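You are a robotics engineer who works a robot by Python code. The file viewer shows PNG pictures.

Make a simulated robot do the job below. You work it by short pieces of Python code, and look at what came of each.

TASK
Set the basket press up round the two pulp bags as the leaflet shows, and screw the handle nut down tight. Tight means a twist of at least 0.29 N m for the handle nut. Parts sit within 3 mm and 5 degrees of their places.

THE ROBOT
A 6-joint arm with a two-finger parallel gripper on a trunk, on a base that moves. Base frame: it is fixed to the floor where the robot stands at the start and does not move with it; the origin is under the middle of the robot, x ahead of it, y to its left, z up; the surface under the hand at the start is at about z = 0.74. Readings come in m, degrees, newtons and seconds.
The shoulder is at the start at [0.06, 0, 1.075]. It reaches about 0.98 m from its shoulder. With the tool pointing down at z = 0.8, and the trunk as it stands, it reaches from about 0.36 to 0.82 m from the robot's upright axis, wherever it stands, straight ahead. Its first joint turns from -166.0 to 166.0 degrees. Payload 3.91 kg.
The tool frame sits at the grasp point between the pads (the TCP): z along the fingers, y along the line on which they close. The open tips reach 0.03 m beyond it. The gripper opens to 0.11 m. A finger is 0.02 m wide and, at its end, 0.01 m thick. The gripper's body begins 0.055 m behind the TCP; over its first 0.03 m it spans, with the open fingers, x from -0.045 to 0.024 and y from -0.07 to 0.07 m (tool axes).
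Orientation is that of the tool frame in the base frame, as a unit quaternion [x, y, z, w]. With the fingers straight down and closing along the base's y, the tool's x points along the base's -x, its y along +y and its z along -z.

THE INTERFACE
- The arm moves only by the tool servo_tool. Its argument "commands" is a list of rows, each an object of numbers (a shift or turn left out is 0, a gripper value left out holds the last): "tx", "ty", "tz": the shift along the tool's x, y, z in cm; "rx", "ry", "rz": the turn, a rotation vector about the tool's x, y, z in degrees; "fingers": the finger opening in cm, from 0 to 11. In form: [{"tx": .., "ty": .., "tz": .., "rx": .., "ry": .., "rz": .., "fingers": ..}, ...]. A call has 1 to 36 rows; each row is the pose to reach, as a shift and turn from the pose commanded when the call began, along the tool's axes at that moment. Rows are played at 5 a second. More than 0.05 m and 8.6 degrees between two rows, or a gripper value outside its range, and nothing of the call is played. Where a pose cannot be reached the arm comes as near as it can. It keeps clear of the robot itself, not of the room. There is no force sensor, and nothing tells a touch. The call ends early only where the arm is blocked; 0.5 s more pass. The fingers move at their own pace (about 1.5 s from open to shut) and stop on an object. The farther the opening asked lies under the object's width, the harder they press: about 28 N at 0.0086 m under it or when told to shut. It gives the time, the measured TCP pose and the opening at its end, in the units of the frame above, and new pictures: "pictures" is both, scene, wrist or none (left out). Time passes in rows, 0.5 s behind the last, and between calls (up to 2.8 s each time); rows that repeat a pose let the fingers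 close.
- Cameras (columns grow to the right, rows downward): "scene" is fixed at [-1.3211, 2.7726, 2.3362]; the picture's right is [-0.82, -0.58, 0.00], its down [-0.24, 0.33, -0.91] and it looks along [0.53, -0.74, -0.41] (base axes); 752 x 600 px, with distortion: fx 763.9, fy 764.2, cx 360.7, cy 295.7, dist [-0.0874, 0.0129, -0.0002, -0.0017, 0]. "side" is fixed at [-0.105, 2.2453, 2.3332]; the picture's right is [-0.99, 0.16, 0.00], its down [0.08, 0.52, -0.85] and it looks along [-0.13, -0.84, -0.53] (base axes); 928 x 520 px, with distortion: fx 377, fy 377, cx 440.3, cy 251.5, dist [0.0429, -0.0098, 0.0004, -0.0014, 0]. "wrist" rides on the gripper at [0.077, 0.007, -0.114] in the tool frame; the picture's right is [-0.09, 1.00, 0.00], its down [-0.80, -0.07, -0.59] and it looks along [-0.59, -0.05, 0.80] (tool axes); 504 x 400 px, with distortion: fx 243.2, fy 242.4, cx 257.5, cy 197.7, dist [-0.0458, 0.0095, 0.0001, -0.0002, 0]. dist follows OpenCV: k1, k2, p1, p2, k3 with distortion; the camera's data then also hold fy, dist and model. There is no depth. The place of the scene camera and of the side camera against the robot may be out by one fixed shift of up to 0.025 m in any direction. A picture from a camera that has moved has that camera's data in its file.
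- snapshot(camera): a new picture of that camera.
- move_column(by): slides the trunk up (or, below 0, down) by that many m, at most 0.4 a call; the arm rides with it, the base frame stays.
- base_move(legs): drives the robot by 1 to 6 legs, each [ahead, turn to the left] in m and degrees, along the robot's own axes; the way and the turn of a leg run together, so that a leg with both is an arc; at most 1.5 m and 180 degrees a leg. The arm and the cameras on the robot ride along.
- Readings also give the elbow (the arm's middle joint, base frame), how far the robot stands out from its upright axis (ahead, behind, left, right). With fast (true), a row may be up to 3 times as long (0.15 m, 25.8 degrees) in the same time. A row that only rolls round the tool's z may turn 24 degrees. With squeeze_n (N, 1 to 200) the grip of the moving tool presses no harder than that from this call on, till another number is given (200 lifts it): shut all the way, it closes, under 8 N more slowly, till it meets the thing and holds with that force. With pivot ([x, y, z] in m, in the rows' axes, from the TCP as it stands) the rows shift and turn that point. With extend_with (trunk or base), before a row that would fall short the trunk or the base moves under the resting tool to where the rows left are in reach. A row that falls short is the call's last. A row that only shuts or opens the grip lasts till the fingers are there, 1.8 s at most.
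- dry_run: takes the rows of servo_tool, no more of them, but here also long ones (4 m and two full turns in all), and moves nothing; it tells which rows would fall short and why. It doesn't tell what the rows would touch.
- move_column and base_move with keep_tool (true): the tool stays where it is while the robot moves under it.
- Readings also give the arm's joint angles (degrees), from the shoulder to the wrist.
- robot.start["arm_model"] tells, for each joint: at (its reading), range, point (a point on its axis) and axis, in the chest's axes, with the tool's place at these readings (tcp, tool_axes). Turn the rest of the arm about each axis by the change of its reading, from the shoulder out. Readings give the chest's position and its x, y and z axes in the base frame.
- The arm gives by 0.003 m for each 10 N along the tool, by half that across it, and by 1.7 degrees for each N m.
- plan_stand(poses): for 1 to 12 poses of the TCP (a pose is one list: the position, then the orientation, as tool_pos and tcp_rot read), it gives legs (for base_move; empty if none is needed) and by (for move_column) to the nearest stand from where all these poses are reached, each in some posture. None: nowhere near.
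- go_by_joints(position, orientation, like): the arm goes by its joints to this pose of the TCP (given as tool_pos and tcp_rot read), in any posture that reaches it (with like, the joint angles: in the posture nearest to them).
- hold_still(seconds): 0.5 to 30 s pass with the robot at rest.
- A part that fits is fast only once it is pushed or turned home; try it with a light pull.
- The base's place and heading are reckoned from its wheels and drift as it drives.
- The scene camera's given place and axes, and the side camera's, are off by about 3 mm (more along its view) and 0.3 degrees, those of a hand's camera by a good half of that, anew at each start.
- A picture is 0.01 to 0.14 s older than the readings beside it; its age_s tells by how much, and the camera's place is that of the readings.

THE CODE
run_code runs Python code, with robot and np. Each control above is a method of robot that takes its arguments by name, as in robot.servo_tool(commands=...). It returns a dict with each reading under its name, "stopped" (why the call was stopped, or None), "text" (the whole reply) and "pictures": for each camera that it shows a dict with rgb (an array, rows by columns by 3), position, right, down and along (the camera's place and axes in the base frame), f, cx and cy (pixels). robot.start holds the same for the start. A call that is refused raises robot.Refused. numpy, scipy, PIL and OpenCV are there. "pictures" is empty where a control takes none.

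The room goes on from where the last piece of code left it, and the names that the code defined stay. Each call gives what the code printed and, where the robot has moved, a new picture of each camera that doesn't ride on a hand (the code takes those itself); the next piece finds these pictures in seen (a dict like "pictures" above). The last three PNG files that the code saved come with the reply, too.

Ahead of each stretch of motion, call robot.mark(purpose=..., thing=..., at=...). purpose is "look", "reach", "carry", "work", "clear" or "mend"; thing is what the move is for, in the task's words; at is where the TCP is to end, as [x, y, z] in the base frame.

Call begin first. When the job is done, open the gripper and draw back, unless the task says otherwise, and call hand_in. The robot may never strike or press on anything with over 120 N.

Request:
begin()

```text
The code runs in /workdir/runs/start0.
time_s: 0.0
tool_pos: [0.452, 0.029, 1.1259]
tcp_rot: [0.0, 1.0, 0.0, -0.001]
opening: 0.1099
joint angles: [-4.2, 1.7, 0.0, 116.9, 0.0, 61.4, 4.2]
elbow: [0.1085, 0.0042, 1.475]
trunk travel left (down, up): [-0.5, 0.11]
robot x, y, heading: [0.0032, -0.0028, -0.2]
stands out: [0.497, 0.26, 0.263, 0.263]
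chest position: [0.0003, -0.0001, 1.0743]
chest axes: [[1.0, 0.0, -0.0001], [0.0, 1.0, 0.0], [0.0001, 0.0, 1.0]]
at 0 s; pictures: scene, side
```

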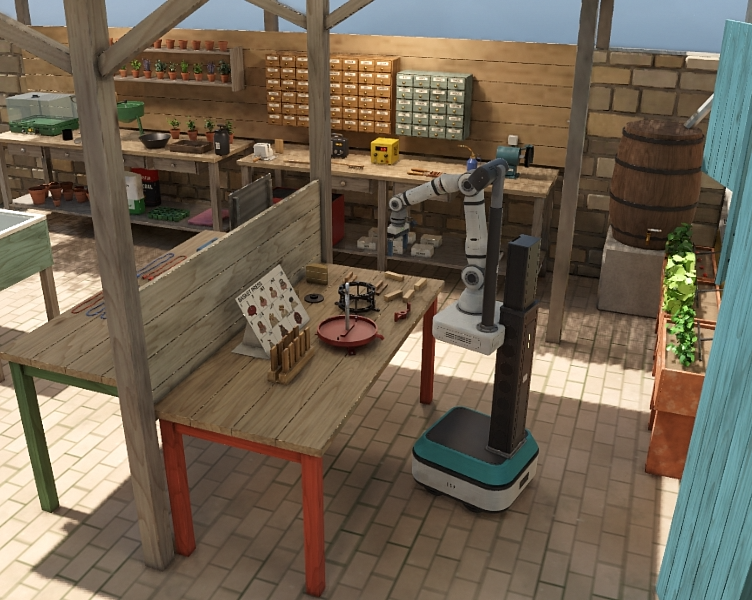

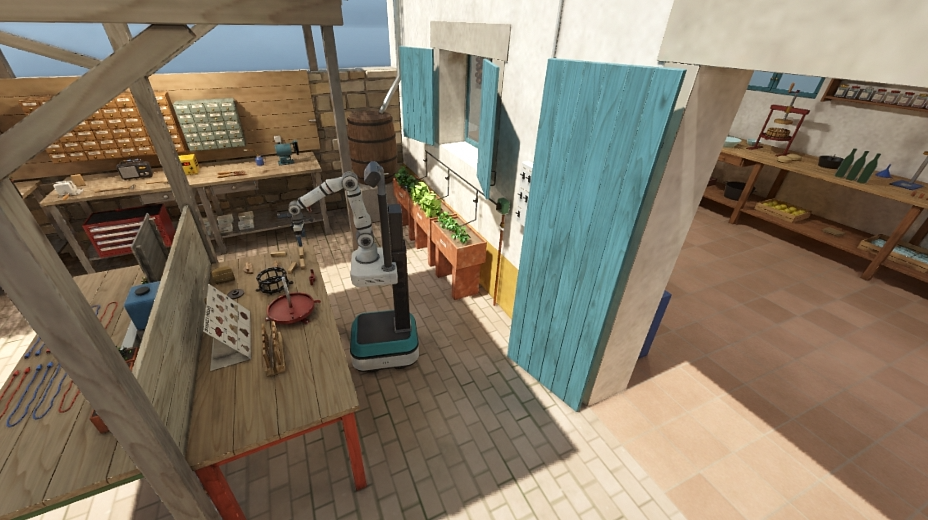

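```python
import cv2, os, json
from PIL import Image
print(robot.start.keys())
print(robot.start['arm_model'])
print({k:(v if k!='rgb' else v.shape) for k,v in robot.start['pictures']['scene'].items()})
w=robot.snapshot(camera='wrist')
print(w.keys())
wp=w['pictures']['wrist']
print({k:(v if k!='rgb' else v.shape) for k,v in wp.items()})
def crop(p,x0,y0,x1,y1,s,name):
    im=p['rgb'][y0:y1,x0:x1]
    im=cv2.resize(im,None,fx=s,fy=s,interpolation=cv2.INTER_CUBIC)
    Image.fromarray(im).save(name)
crop(robot.start['pictures']['scene'],220,240,450,400,5,'a.png')
crop(robot.start['pictures']['side'],190,230,340,390,6,'b.png')
crop(wp,0,0,504,400,2.5,'c.png')
```

```text
dict_keys(['stopped', 'text', 'time_s', 'tool_pos', 'tcp_rot', 'opening', 'joint angles', 'elbow', 'trunk travel left (down, up)', 'robot x, y, heading', 'stands out', 'chest position', 'chest axes', 'pictures', 'arm_model'])
{'at': [-4.23, 1.7, 0.0, 116.86, 0.0, 61.45, 4.23], 'range': [[-164.0, 164.0], [-84.0, 118.0], [0.0, 0.0], [2.0, 147.0], [-164.0, 164.0], [-115.0, 115.0], [-172.0, 172.0]], 'point': [[0.0599, 0.0, -0.1598], [0.0599, 0.0, 0.0002], [0.0635, 0.0002, 0.1201], [0.1094, 0.0036, 0.3989], [0.2311, 0.0126, 0.3755], [0.4515, 0.0289, 0.2552], [0.4515, 0.0289, 0.1852]], 'axis': [[0.0001, 0.0, -1.0], [-0.0737, 0.9973, 0.0], [0.0, 0.0, 0.0], [-0.0737, 0.9973, 0.0], [0.876, 0.0647, -0.478], [-0.0737, 0.9973, 0.0], [0.0, 0.0, -1.0]], 'slides': [False, False, False, False, False, False, False], 'tcp': [0.4515, 0.0289, 0.0502], 'tool_axes': [[-1.0, 0.0, 0.0], [0.0, 1.0, 0.0], [0.0, 0.0, -1.0]]}
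{'position': array([-1.3211,  2.7726,  2.3362]), 'right': array([-0.8154, -0.5789,  0.    ]), 'down': array([-0.2367,  0.3335, -0.9126]), 'along': array([ 0.5282, -0.7441, -0.4089]), 'f': 763.9, 'cx': 360.7, 'cy': 295.7, 'fy': 764.2, 'dist': array([-0.0874,  0.0129, -0.0002, -0.0017,  0.    ]), 'model': 'radial', 'age_s': 0.071, 'rgb': (600, 752, 3)}
dict_keys(['stopped', 'text', 'taken', 'pictures'])
{'position': array([0.3752, 0.0378, 1.239 ]), 'right': array([ 8.790e-02,  9.961e-01, -7.000e-04]), 'down': array([ 0.8007, -0.0702,  0.595 ]), 'along': array([ 0.5927, -0.0529, -0.8037]), 'f': 243.2, 'cx': 257.5, 'cy': 197.7, 'fy': 242.4, 'dist': array([-0.0458,  0.0095,  0.0001, -0.0002,  0.    ]), 'model': 'radial', 'age_s': 0.035, 'rgb': (400, 504, 3)}
at 0 s; pictures: a.png, b.png, c.png
```

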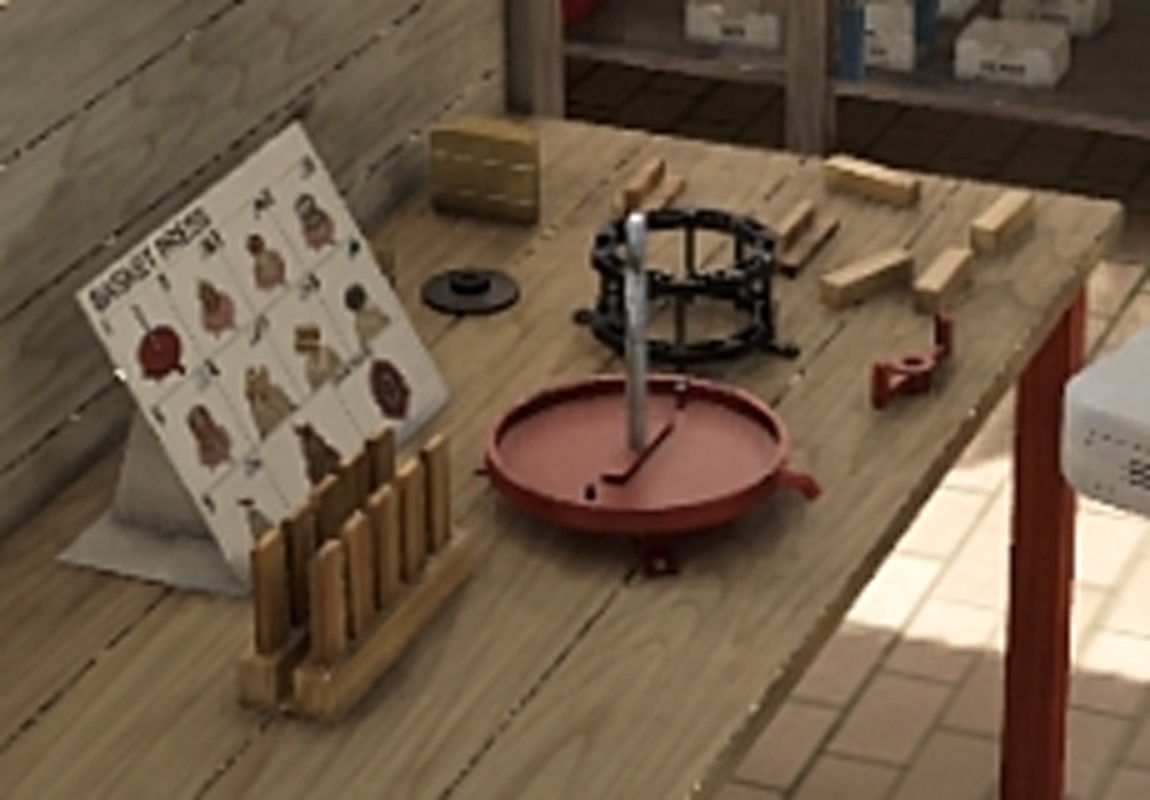

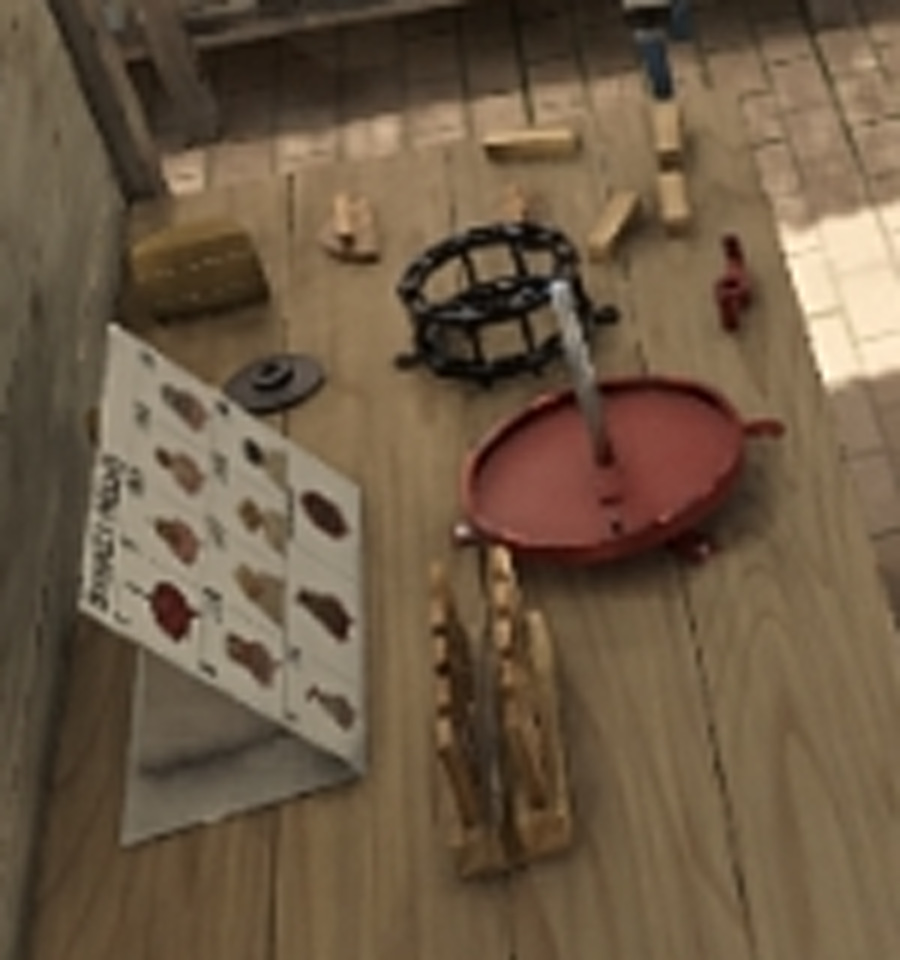

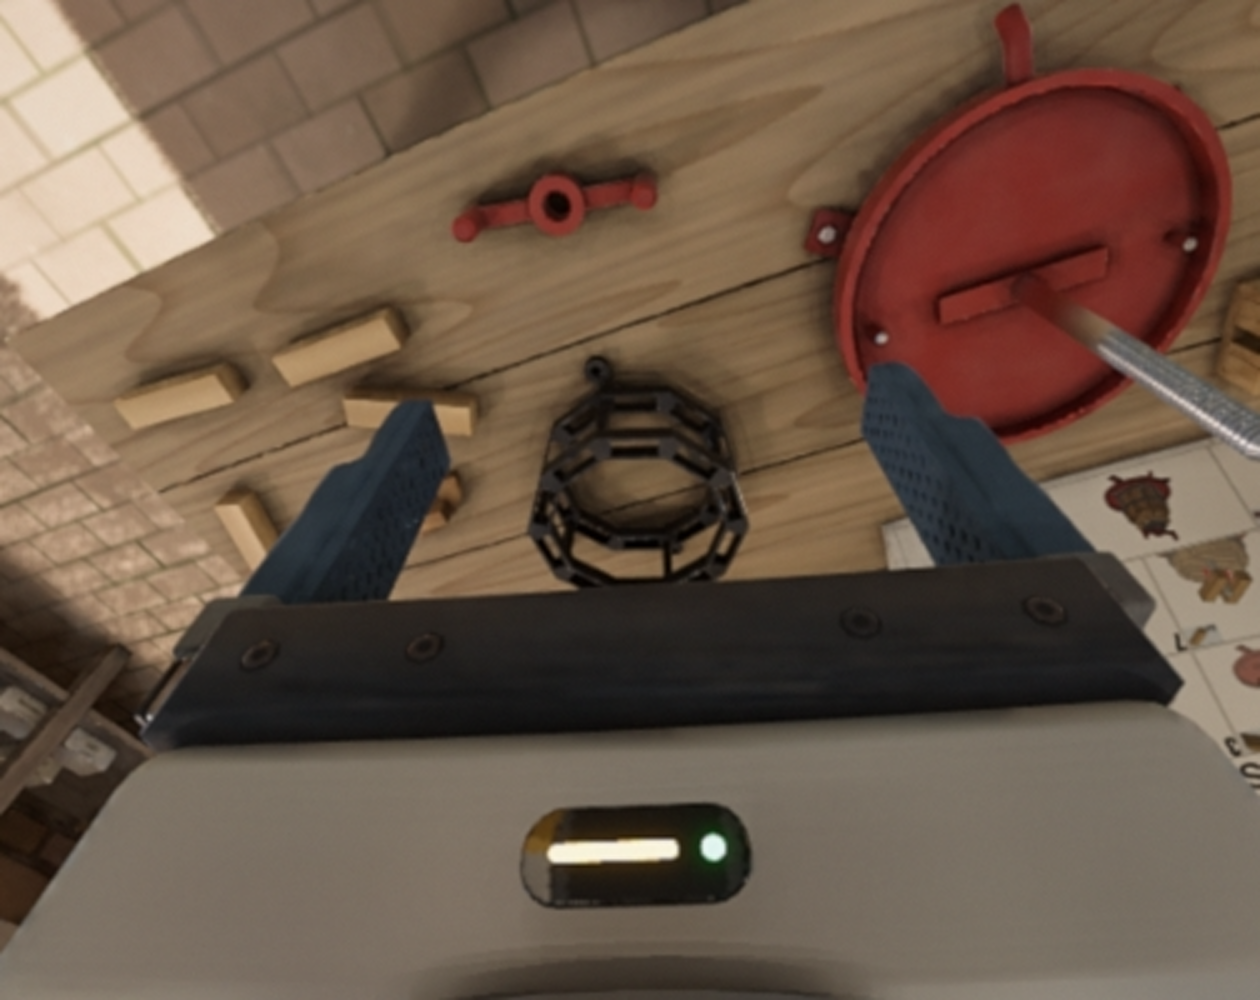

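```python
from scipy.spatial.transform import Rotation as Rot
from scipy.optimize import least_squares
np.set_printoptions(precision=4,suppress=True,linewidth=150)
def KD(p): return np.array([[p['f'],0,p['cx']],[0,p['fy'],p['cy']],[0,0,1.]]),np.array(p['dist'],float)
def Rc(p):
    M=np.array([p['right'],p['down'],p['along']],float)
    u,s,vt=np.linalg.svd(M); return u@vt
def proj(p,X):
    X=np.atleast_2d(np.array(X,float)); K,D=KD(p)
    c=(X-p['position'])@Rc(p).T
    x=c[:,0]/c[:,2]; y=c[:,1]/c[:,2]; r2=x*x+y*y
    k=1+D[0]*r2+D[1]*r2**2+D[4]*r2**3
    xd=x*k+2*D[2]*x*y+D[3]*(r2+2*x*x); yd=y*k+D[2]*(r2+2*y*y)+2*D[3]*x*y
    return np.stack([K[0,0]*xd+K[0,2],K[1,1]*yd+K[1,2]],1)
def ray(p,uv):
    K,D=KD(p); uv=np.array(uv,float).reshape(-1,1,2)
    n=cv2.undistortPointsIter(uv,K,D,None,None,(cv2.TERM_CRITERIA_COUNT|cv2.TERM_CRITERIA_EPS,50,1e-9)).reshape(-1,2)
    d=np.c_[n,np.ones(len(n))]@Rc(p); return d/np.linalg.norm(d,axis=1,keepdims=True)
def onz(p,uv,z):
    d=ray(p,uv); t=(z-p['position'][2])/d[:,2]; return p['position']+d*t[:,None]
def tri(obs):
    A=np.zeros((3,3));b=np.zeros(3)
    for p,uv in obs:
        d=ray(p,uv)[0]; M=np.eye(3)-np.outer(d,d); A+=M; b+=M@p['position']
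    X=np.linalg.solve(A,b)
    return X,[np.round(proj(p,X)[0]-uv,1) for p,uv in obs]
S0=robot.start['pictures']['scene']; D0=robot.start['pictures']['side']; W0=wp
def sc(u,v): return ((u+.5)/5-.5+220,(v+.5)/5-.5+240)
def sd(u,v): return ((u+.5)/6-.5+190,(v+.5)/6-.5+230)
def wr(u,v): return ((u+.5)/2.5-.5,(v+.5)/2.5-.5)
print('rod top',tri([(S0,sc(636,215)),(D0,sd(560,285))]))
print('rod base',tri([(S0,sc(638,447)),(D0,sd(604,458)),(W0,wr(1025,290))]))
print('nut',tri([(S0,sc(912,360)),(D0,sd(733,285)),(W0,wr(557,205))]))
print('plate',tri([(S0,sc(468,278)),(D0,sd(270,372))]))
for n,a,b in [('TL',(77,292),(80,608)),('TR',(298,122),(115,325)),('BR',(452,397),(362,487)),('BL',(250,595),(362,773))]:
    print(n,tri([(S0,sc(*a)),(D0,sd(*b))]))
print('ear',tri([(S0,sc(788,350)),(D0,sd(606,315)),(W0,wr(597,370))]))
print('ear2',tri([(S0,sc(583,318)),(D0,sd(405,360))]))
print('table corner', onz(S0,[sc(1122,205),(318,456),(157,405),sc(505,115)],0.74))
print('bag',tri([(S0,sc(485,160)),(D0,sd(200,265))]))
def ortho(p,x0,x1,y0,y1,z,res,name=None):
    xs=np.arange(x1,x0,-res); ys=np.arange(y1,y0,-res)
    Y,X=np.meshgrid(ys,xs); P=np.stack([X,Y,np.full_like(X,z)],-1).reshape(-1,3)
    uv=proj(p,P).reshape(X.shape+(2,)).astype(np.float32)
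    im=cv2.remap(p['rgb'],uv[...,0],uv[...,1],cv2.INTER_CUBIC)
    if name: Image.fromarray(im).save(name)
    return im
ortho(S0,0.2,1.2,-0.7,0.9,0.74,0.00125,'a.png');ortho(D0,0.2,1.2,-0.7,0.9,0.74,0.00125,'b.png');ortho(W0,0.2,1.2,-0.7,0.9,0.74,0.00125,'c.png')
```

```text
rod top (array([0.5344, 0.2695, 1.0001]), [array([-0.5,  0.8]), array([ 0.2, -0.7])])
rod base (array([0.5268, 0.2974, 0.7949]), [array([-2.9, -1.5]), array([ 0.5, -0.2]), array([-2.7, -6.2])])
nut (array([ 0.448 , -0.0392,  0.7663]), [array([-2.8, -0. ]), array([ 0.1, -0.2]), array([-4.3, -6. ])])
plate (array([0.9469, 0.0019, 0.7353]), [array([-0.4,  0.5]), array([ 0.1, -0.5])])
TL (array([0.8353, 0.668 , 0.9928]), [array([-0.9,  0.9]), array([ 0.5, -1.1])])
TR (array([0.9514, 0.2463, 0.9848]), [array([-0.6,  0.8]), array([ 0.2, -0.8])])
BR (array([0.8016, 0.2092, 0.7227]), [array([-0.5,  0.6]), array([ 0.2, -0.5])])
BL (array([0.6955, 0.6242, 0.7236]), [array([-0.9,  0.9]), array([ 0.4, -1. ])])
ear (array([ 0.5878, -0.0294,  0.7465]), [array([-3.1, -0.7]), array([ 0.7, -0.2]), array([-3.1, -4.4])])
ear2 (array([ 0.8142, -0.0185,  0.7187]), [array([-0.3,  0.4]), array([ 0.1, -0.4])])
table corner [[ 0.4915 -0.5512  0.74  ]
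 [ 0.0705  1.0694  0.74  ]
 [ 0.785   1.1755  0.74  ]
 [ 1.1908 -0.3739  0.74  ]]
bag (array([ 1.0549, -0.1623,  0.7831]), [array([-0.6,  0.9]), array([ 0.2, -0.8])])
at 0 s; pictures: a.png, b.png, c.png
```

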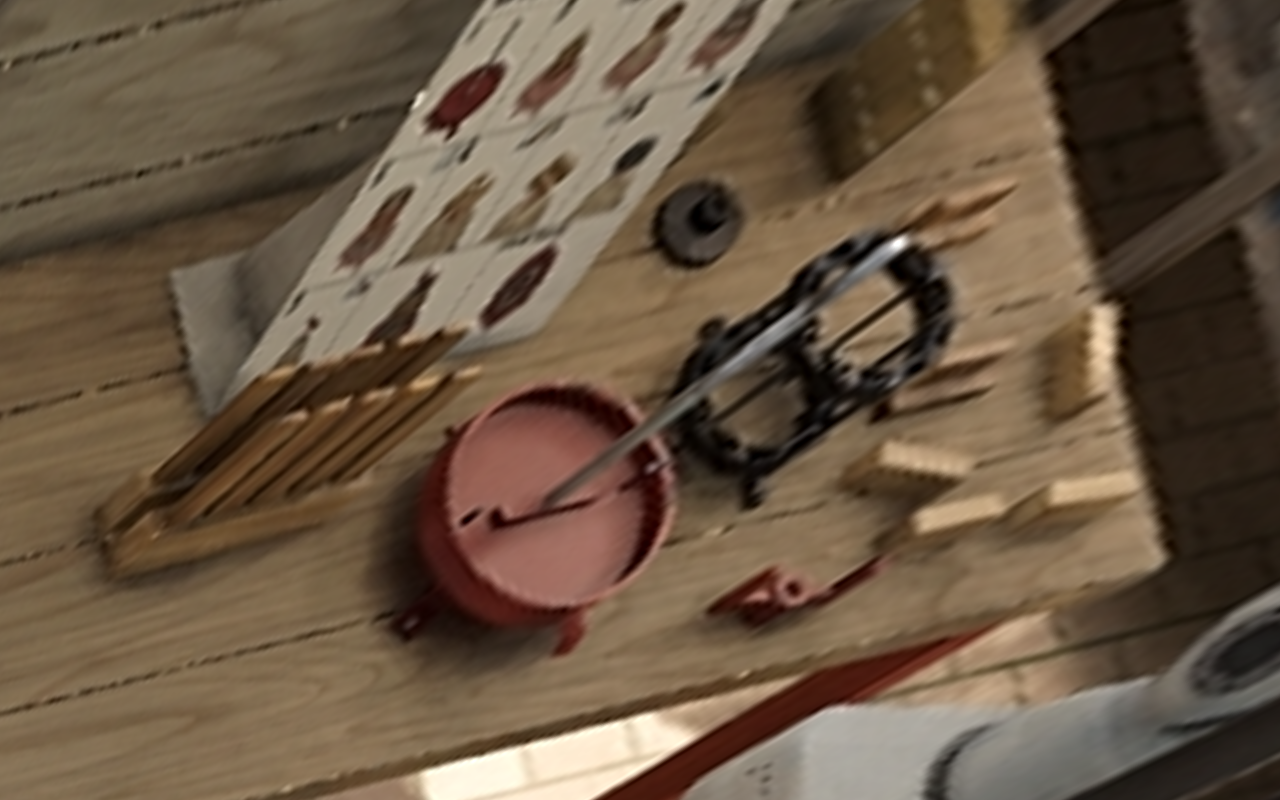

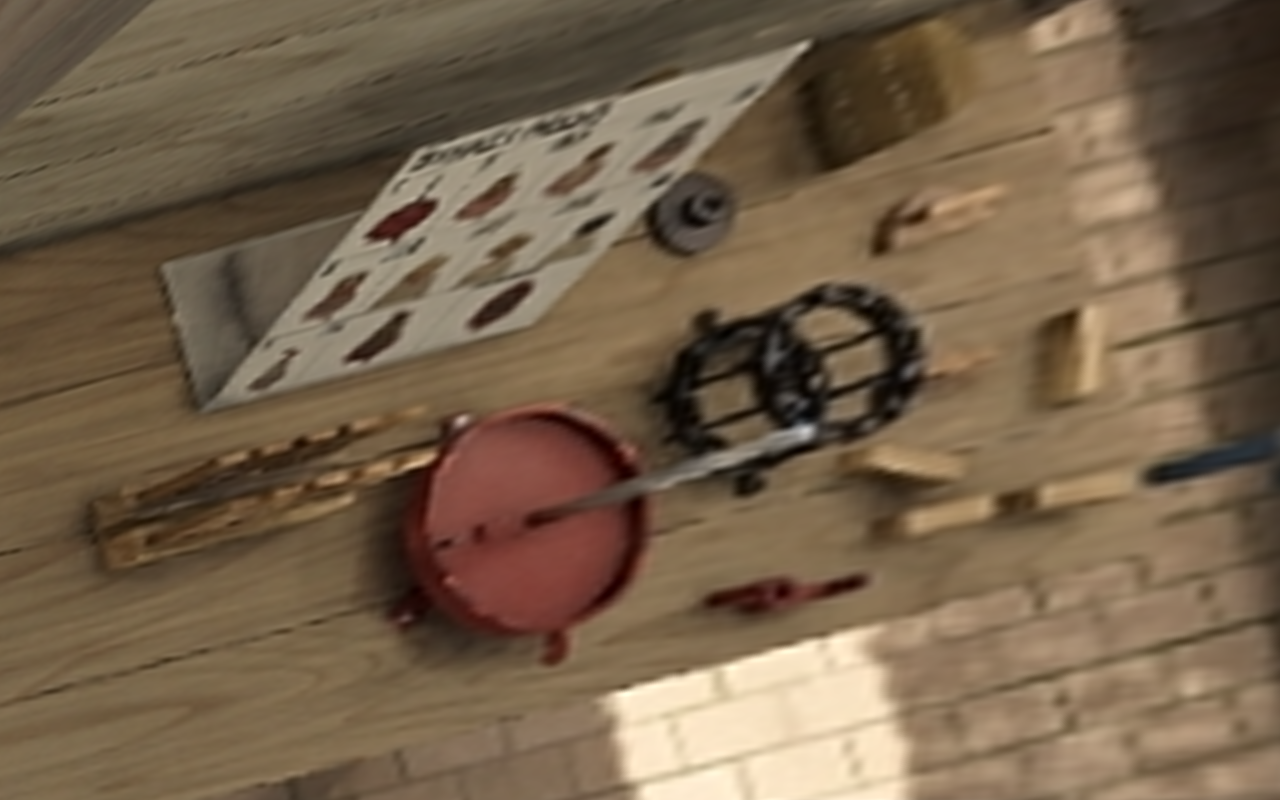

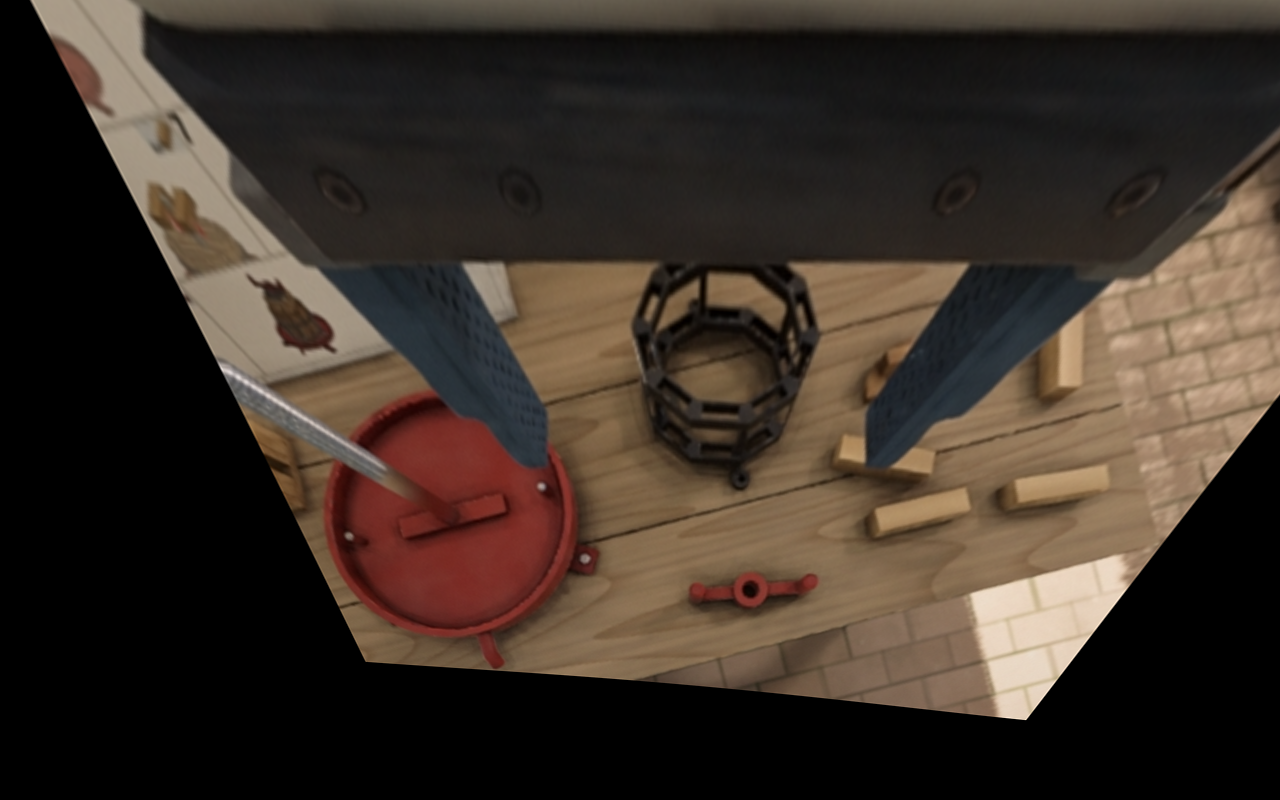

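```python
def avg(cam,n=8):
    ps=[robot.snapshot(camera=cam)['pictures'][cam] for i in range(n)]
    p=dict(ps[-1]); p['rgb']=np.mean([q['rgb'].astype(float) for q in ps],0).round().astype(np.uint8)
    return p, np.std([q['rgb'].astype(float) for q in ps],0).mean()
Sa,s=avg('scene',4); print(s)
Da,s=avg('side',4); print(s)
def rect(p,pts,name,W=1290,H=900):
    M=cv2.getPerspectiveTransform(np.float32([[0,0],[W,0],[W,H],[0,H]]),np.float32(pts))
    im=cv2.warpPerspective(p['rgb'],M,(W,H),flags=cv2.INTER_LANCZOS4|cv2.WARP_INVERSE_MAP)
    Image.fromarray(im).save(name)
rect(Sa,[sc(77,292),sc(298,122),sc(452,397),sc(250,595)],'a.png')
rect(Da,[sd(80,608),sd(115,325),sd(362,487),sd(362,773)],'b.png')
crop(W0,340,160,504,330,6,'c.png')
```

```text
0.6080448185447196
0.6069897814122498
at 0 s; pictures: a.png, b.png, c.png
```

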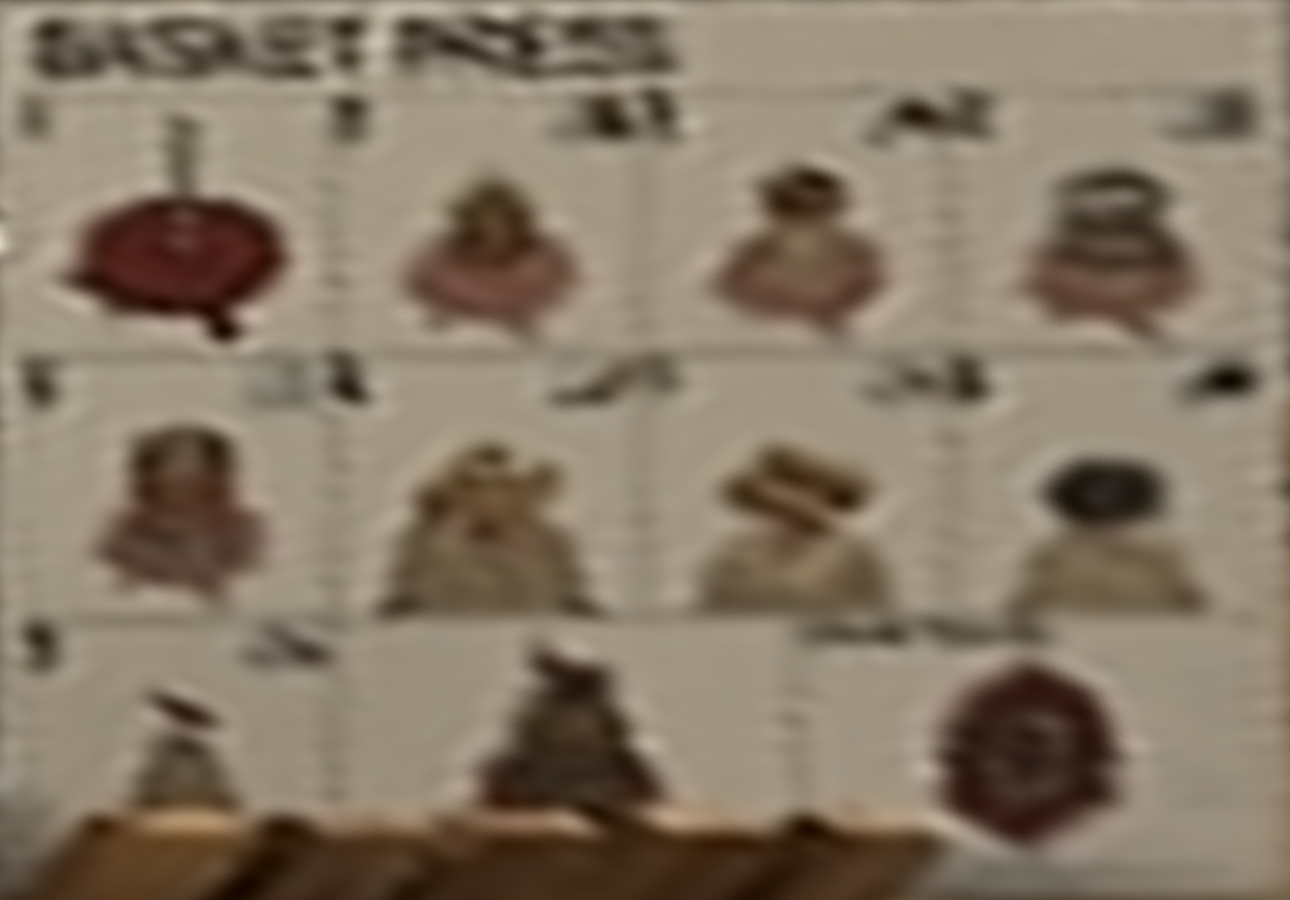

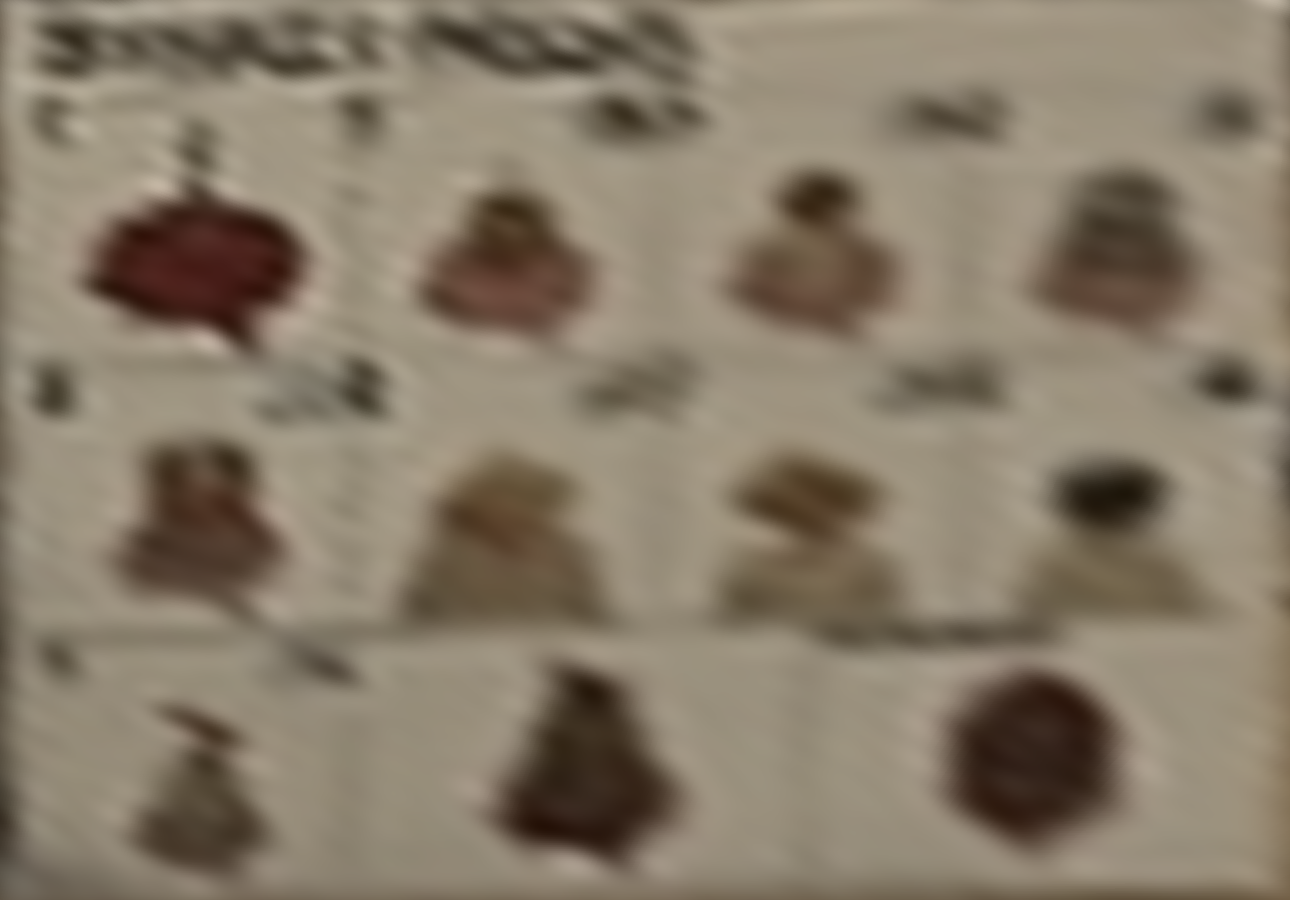

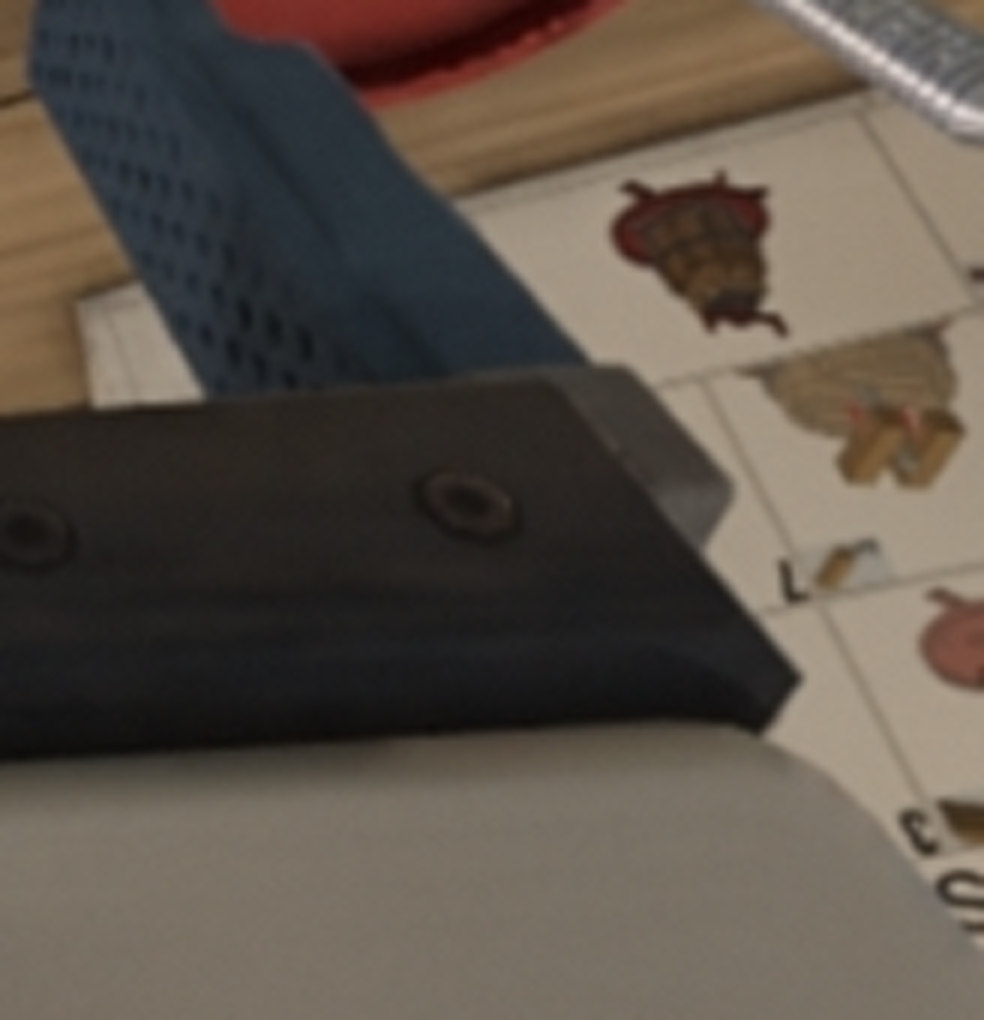

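```python
from scipy.spatial.transform import Slerp
R0=Rot.from_quat([0,1,0,0])
def ori(yaw=0,tilt=0,roll=0): return Rot.from_euler('z',yaw,degrees=True)*Rot.from_euler('y',-tilt,degrees=True)*Rot.from_euler('x',roll,degrees=True)*R0
class St: pass
st=St(); st.p=np.array(robot.start['tool_pos']); st.R=Rot.from_quat(robot.start['tcp_rot']); st.f=11.0; st.last=robot.start
# wrist camera in the tool frame
Rt=st.R.as_matrix()
CAMp=Rt.T@(W0['position']-st.p); CAMR=Rc(W0)@Rt
print(CAMp,CAMR)
def virt(p,R):
    q=dict(W0); M=R.as_matrix(); q['position']=np.array(p)+M@CAMp; C=CAMR@M.T
    q['right'],q['down'],q['along']=C; return q
def torows(poses):
    rows=[]
    for p,R,f in poses:
        t=st.R.inv().apply(np.array(p)-st.p)*100; r=(st.R.inv()*R).as_rotvec(degrees=True)
        rows.append(dict(tx=float(t[0]),ty=float(t[1]),tz=float(t[2]),rx=float(r[0]),ry=float(r[1]),rz=float(r[2]),fingers=float(f)))
    return rows
def path(wps,v=0.04,w=7.5,blend=0.03,start=None,ease=True):
    """wps: list of dict(p,R,f,v); gives evenly timed poses with rounded corners"""
    p0,Ra,f0=start if start else (st.p,st.R,st.f)
    P=[np.array(p0,float)];Rs=[Ra];F=[f0];T=[0.]
    for q in wps:
        p=np.array(q.get('p',P[-1]),float);R=q.get('R',Rs[-1]);f=q.get('f',F[-1])
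        rv=(Rs[-1].inv()*R).as_rotvec(degrees=True); a=np.linalg.norm(rv)
        dt=max(np.linalg.norm(p-P[-1])/q.get('v',v),a/q.get('w',w),abs(f-F[-1])/1.5,q.get('n',0),1e-3)
        P.append(p);Rs.append(R);F.append(f);T.append(T[-1]+dt)
    T=np.array(T);P=np.array(P);F=np.array(F); sl=Slerp(T,Rot.concatenate(Rs))
    n=int(np.ceil(T[-1]+(1.0 if ease and T[-1]>2 else 0)-1e-6)); n=max(n,1)
    wts=np.ones(n)
    if ease and T[-1]>2: wts[0]=wts[-1]=0.5
    ts=np.minimum(np.cumsum(wts)/wts.sum()*T[-1],T[-1])
    out=[]
    for i,t in enumerate(ts):
        p=np.array([np.interp(t,T,P[:,k]) for k in range(3)])
        out.append((p,sl(t),float(np.interp(t,T,F))))
    return out
def show(r):
    R=Rot.from_quat(r['tcp_rot']); e=(R*st.R.inv()).as_rotvec(degrees=True)
    print('t',r['time_s'],'pos',r['tool_pos'],'err mm',np.round((np.array(r['tool_pos'])-st.p)*1000,1),'deg',np.round(e,2),'open',r['opening'],'j',r['joint angles'],'stopped',r['stopped'])
def play(poses,pictures=None,**kw):
    while poses:
        ch=poses[:36]; poses=poses[36:]
        k=dict(kw)
        if pictures and not poses: k['pictures']=pictures
        r=robot.servo_tool(commands=torows(ch),**k); st.last=r
        st.p,st.R,st.f=np.array(ch[-1][0]),ch[-1][1],ch[-1][2]
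        show(r)
        if r['stopped']:
            print(r['text']); sync(r); raise RuntimeError('stopped')
    return r
def sync(r): st.p=np.array(r['tool_pos']); st.R=Rot.from_quat(r['tcp_rot']); st.last=r
def dry(poses):
    idx=np.unique(np.linspace(0,len(poses)-1,min(36,len(poses))).round().astype(int))
    r=robot.dry_run(commands=torows([poses[i] for i in idx])); print(r['text']); return r
VIEWS={}
def look(name,n=4):
    p,_=avg('wrist',n); p['tcp']=np.array(st.last['tool_pos']); p['R']=Rot.from_quat(st.last['tcp_rot']); p['base']=np.array(st.last['robot x, y, heading']); VIEWS[name]=p; return p
W0['tcp']=st.p.copy();W0['R']=st.R;W0['base']=np.array(robot.start['robot x, y, heading']);VIEWS['w0']=W0
LC=np.array([[0.8353,0.668,0.9928],[0.9514,0.2463,0.9848],[0.8016,0.2092,0.7227],[0.6955,0.6242,0.7236]])+[0.005,0.01,0.018]
print(proj(W0,LC), wr(885,525))
for p,t in [((0.735,0.42,1.04),25),((0.74,0.425,1.03),30),((0.735,0.42,1.02),30),((0.73,0.42,1.02),33)]:
    q=virt(p,ori(15,t)); print(p,t,q['position'],proj(q,LC).round(0).tolist())
pl=path([dict(p=(0.65,0.31,1.11),R=ori(11,21)),dict(p=(0.735,0.42,1.03),R=ori(15,30))])
dry(pl)
```

```text
[ 0.077   0.0088 -0.1129] [[-0.0879  0.9961  0.0005]
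 [-0.7995 -0.0702 -0.5966]
 [-0.5943 -0.0529  0.8025]]
[[624.3836 301.0509]
 [379.4935 337.6717]
 [339.4161 211.1882]
 [515.9306 165.7296]] (353.7, 209.7)
(0.735, 0.42, 1.04) 25 [0.6192 0.3981 1.1098] [[449.0, 225.0], [103.0, 242.0], [87.0, 11.0], [422.0, -21.0]]
(0.74, 0.425, 1.03) 30 [0.6187 0.4016 1.0893] [[448.0, 219.0], [97.0, 236.0], [64.0, -14.0], [437.0, -53.0]]
(0.735, 0.42, 1.02) 30 [0.6137 0.3966 1.0793] [[451.0, 229.0], [101.0, 245.0], [68.0, -4.0], [440.0, -41.0]]
(0.73, 0.42, 1.02) 33 [0.6059 0.3959 1.0728] [[445.0, 223.0], [104.0, 239.0], [61.0, -14.0], [444.0, -54.0]]
every row is in reach
at 0 s; pictures: scene, side
```

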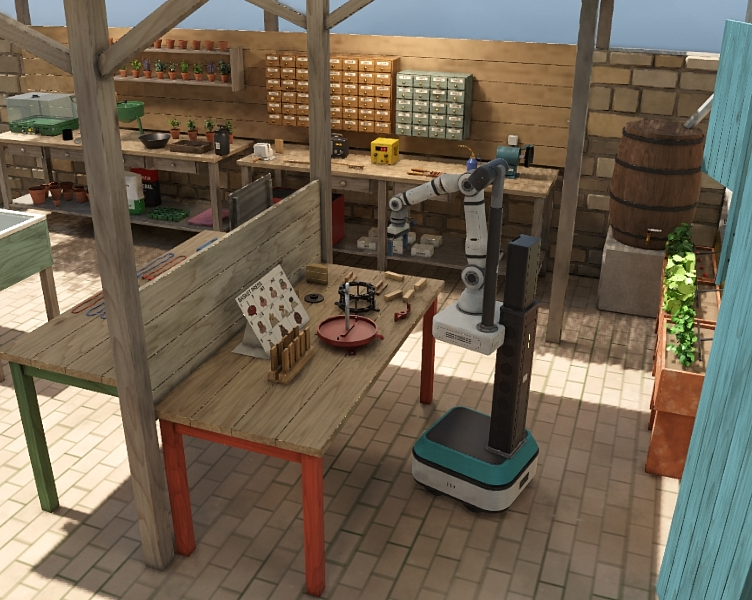

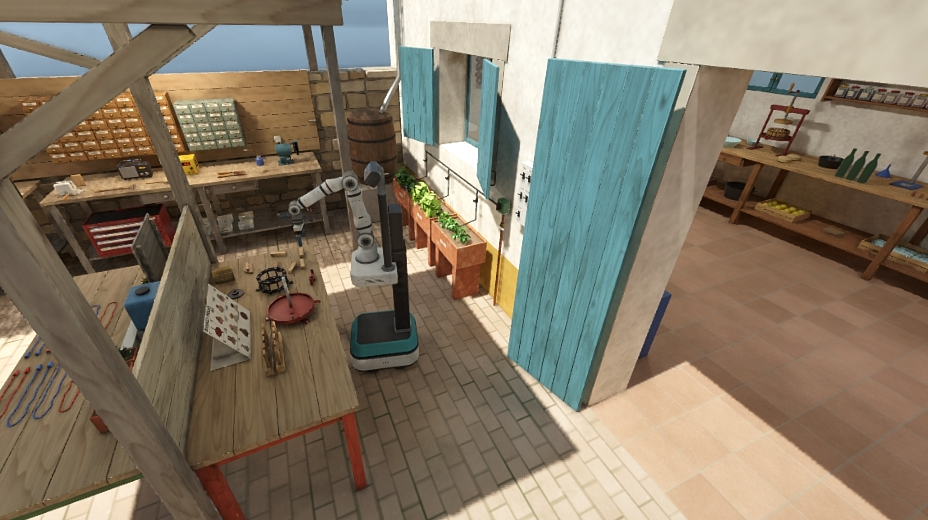

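```python
robot.mark(purpose='look',thing='leaflet',at=[0.735,0.41,1.07])
q=virt((0.735,0.41,1.07),ori(15,30)); print(proj(q,LC).round(0).tolist())
play(path([dict(p=(0.735,0.41,1.07),R=ori(15,30))]))
p=look('leaf1',6)
print(st.R.inv().apply(p['position']-p['tcp']), p['R'].inv().apply(p['position']-p['tcp']))
im=cv2.resize(p['rgb'][0:250][::-1,::-1],None,fx=3.5,fy=3.5,interpolation=cv2.INTER_LANCZOS4); Image.fromarray(im).save('a.png')
```

```text
[[444.0, 191.0], [116.0, 209.0], [88.0, -24.0], [432.0, -60.0]]
t 3.2 pos [0.7347, 0.4103, 1.0686] err mm [-0.3  0.3 -1.4] deg [ 0.01 -0.06  0.12] open 0.1099 j [-33.7, 48.6, 0.0, 57.1, -12.9, 46.3, 25.3] stopped None
[ 0.0751  0.0077 -0.1155] [ 0.0749  0.008  -0.1156]
at 3 s; pictures: scene, side, a.png
```

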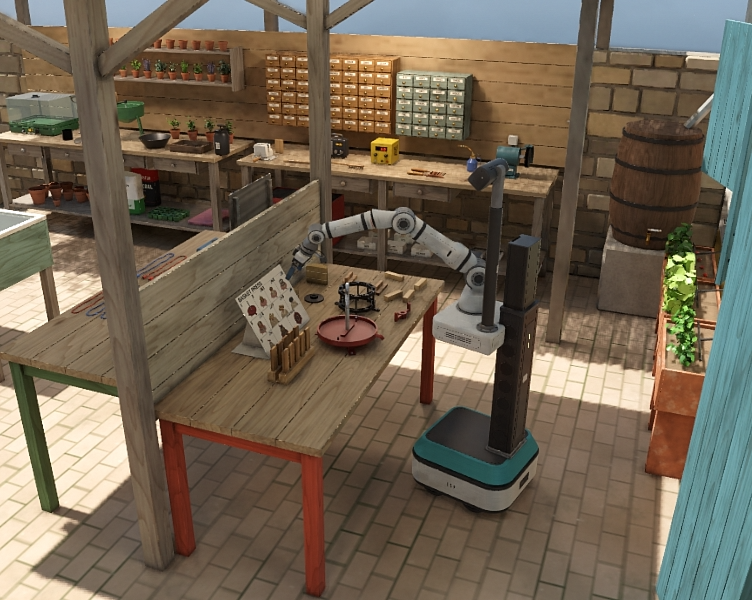

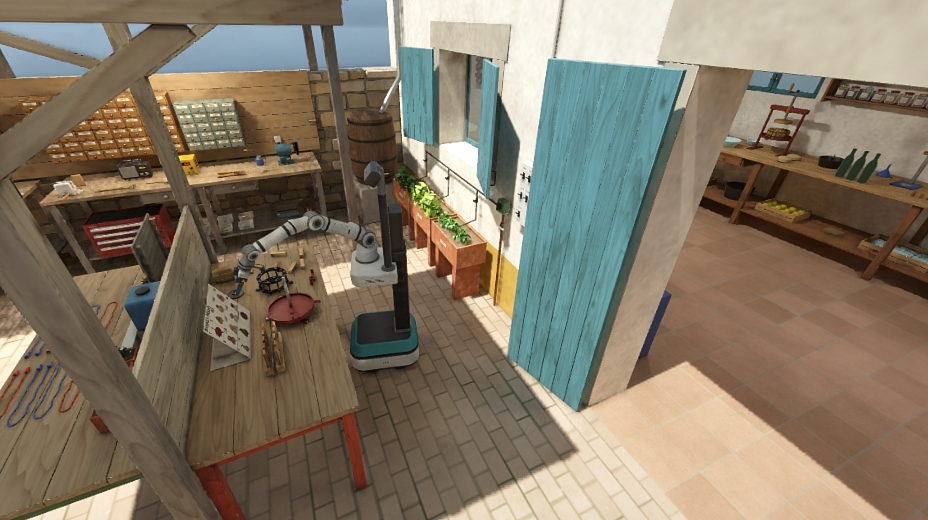

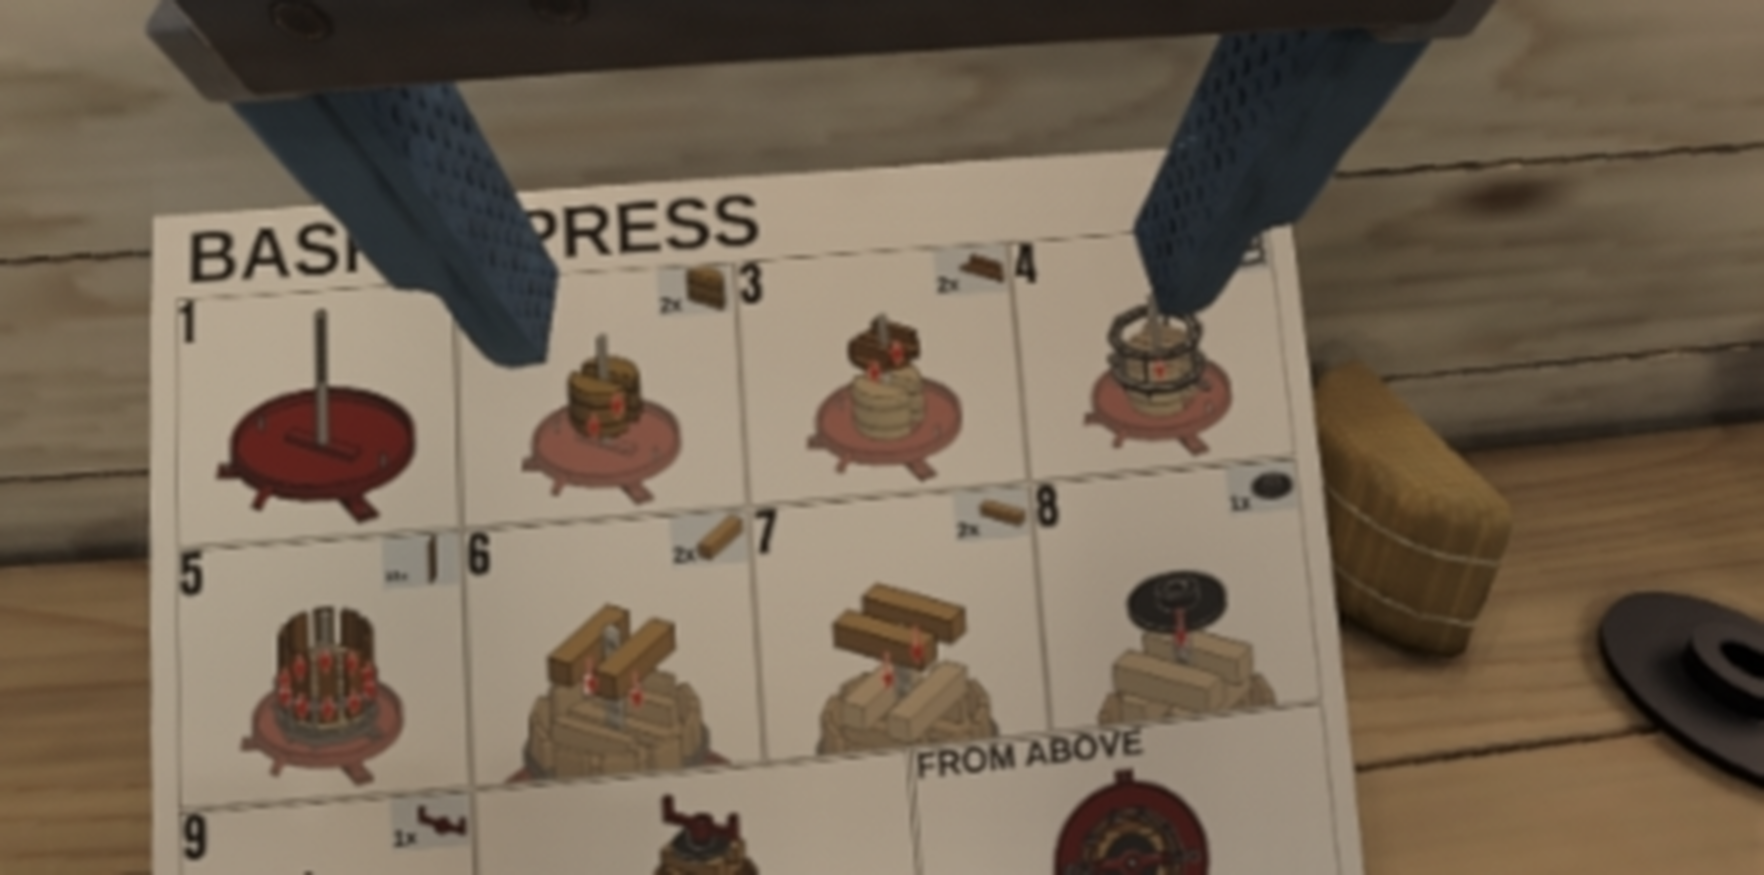

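```python
p=VIEWS['leaf1']
print(st.R.inv().apply(p['position']-st.p)); print(Rc(p)@st.R.as_matrix())
def sharp(im,s=1.2,a=1.2):
    f=im.astype(np.float32); return np.clip(f+a*(f-cv2.GaussianBlur(f,(0,0),s)),0,255).astype(np.uint8)
def zoom(p,x0,y0,x1,y1,s,name,flip=False,sh=True,gain=1.0,gamma=1.0):
    im=p['rgb']; 
    if sh: im=sharp(im)
    im=im[y0:y1,x0:x1]
    im=(np.clip(im/255.*gain,0,1)**gamma*255).astype(np.uint8)
    if flip: im=im[::-1,::-1]
    im=cv2.resize(np.ascontiguousarray(im),None,fx=s,fy=s,interpolation=cv2.INTER_LANCZOS4); Image.fromarray(im).save(name)
p=look('leaf1',12)
zoom(p,130,100,380,185,7,'a.png',True)
zoom(p,200,20,460,110,7,'b.png',True)
zoom(p,120,0,380,70,7,'c.png',True,gamma=0.7)
```

```text
[ 0.076   0.0081 -0.1144]
[[-0.087   0.9962  0.0005]
 [-0.7997 -0.0696 -0.5964]
 [-0.5941 -0.0523  0.8027]]
at 3 s; pictures: a.png, b.png, c.png
```

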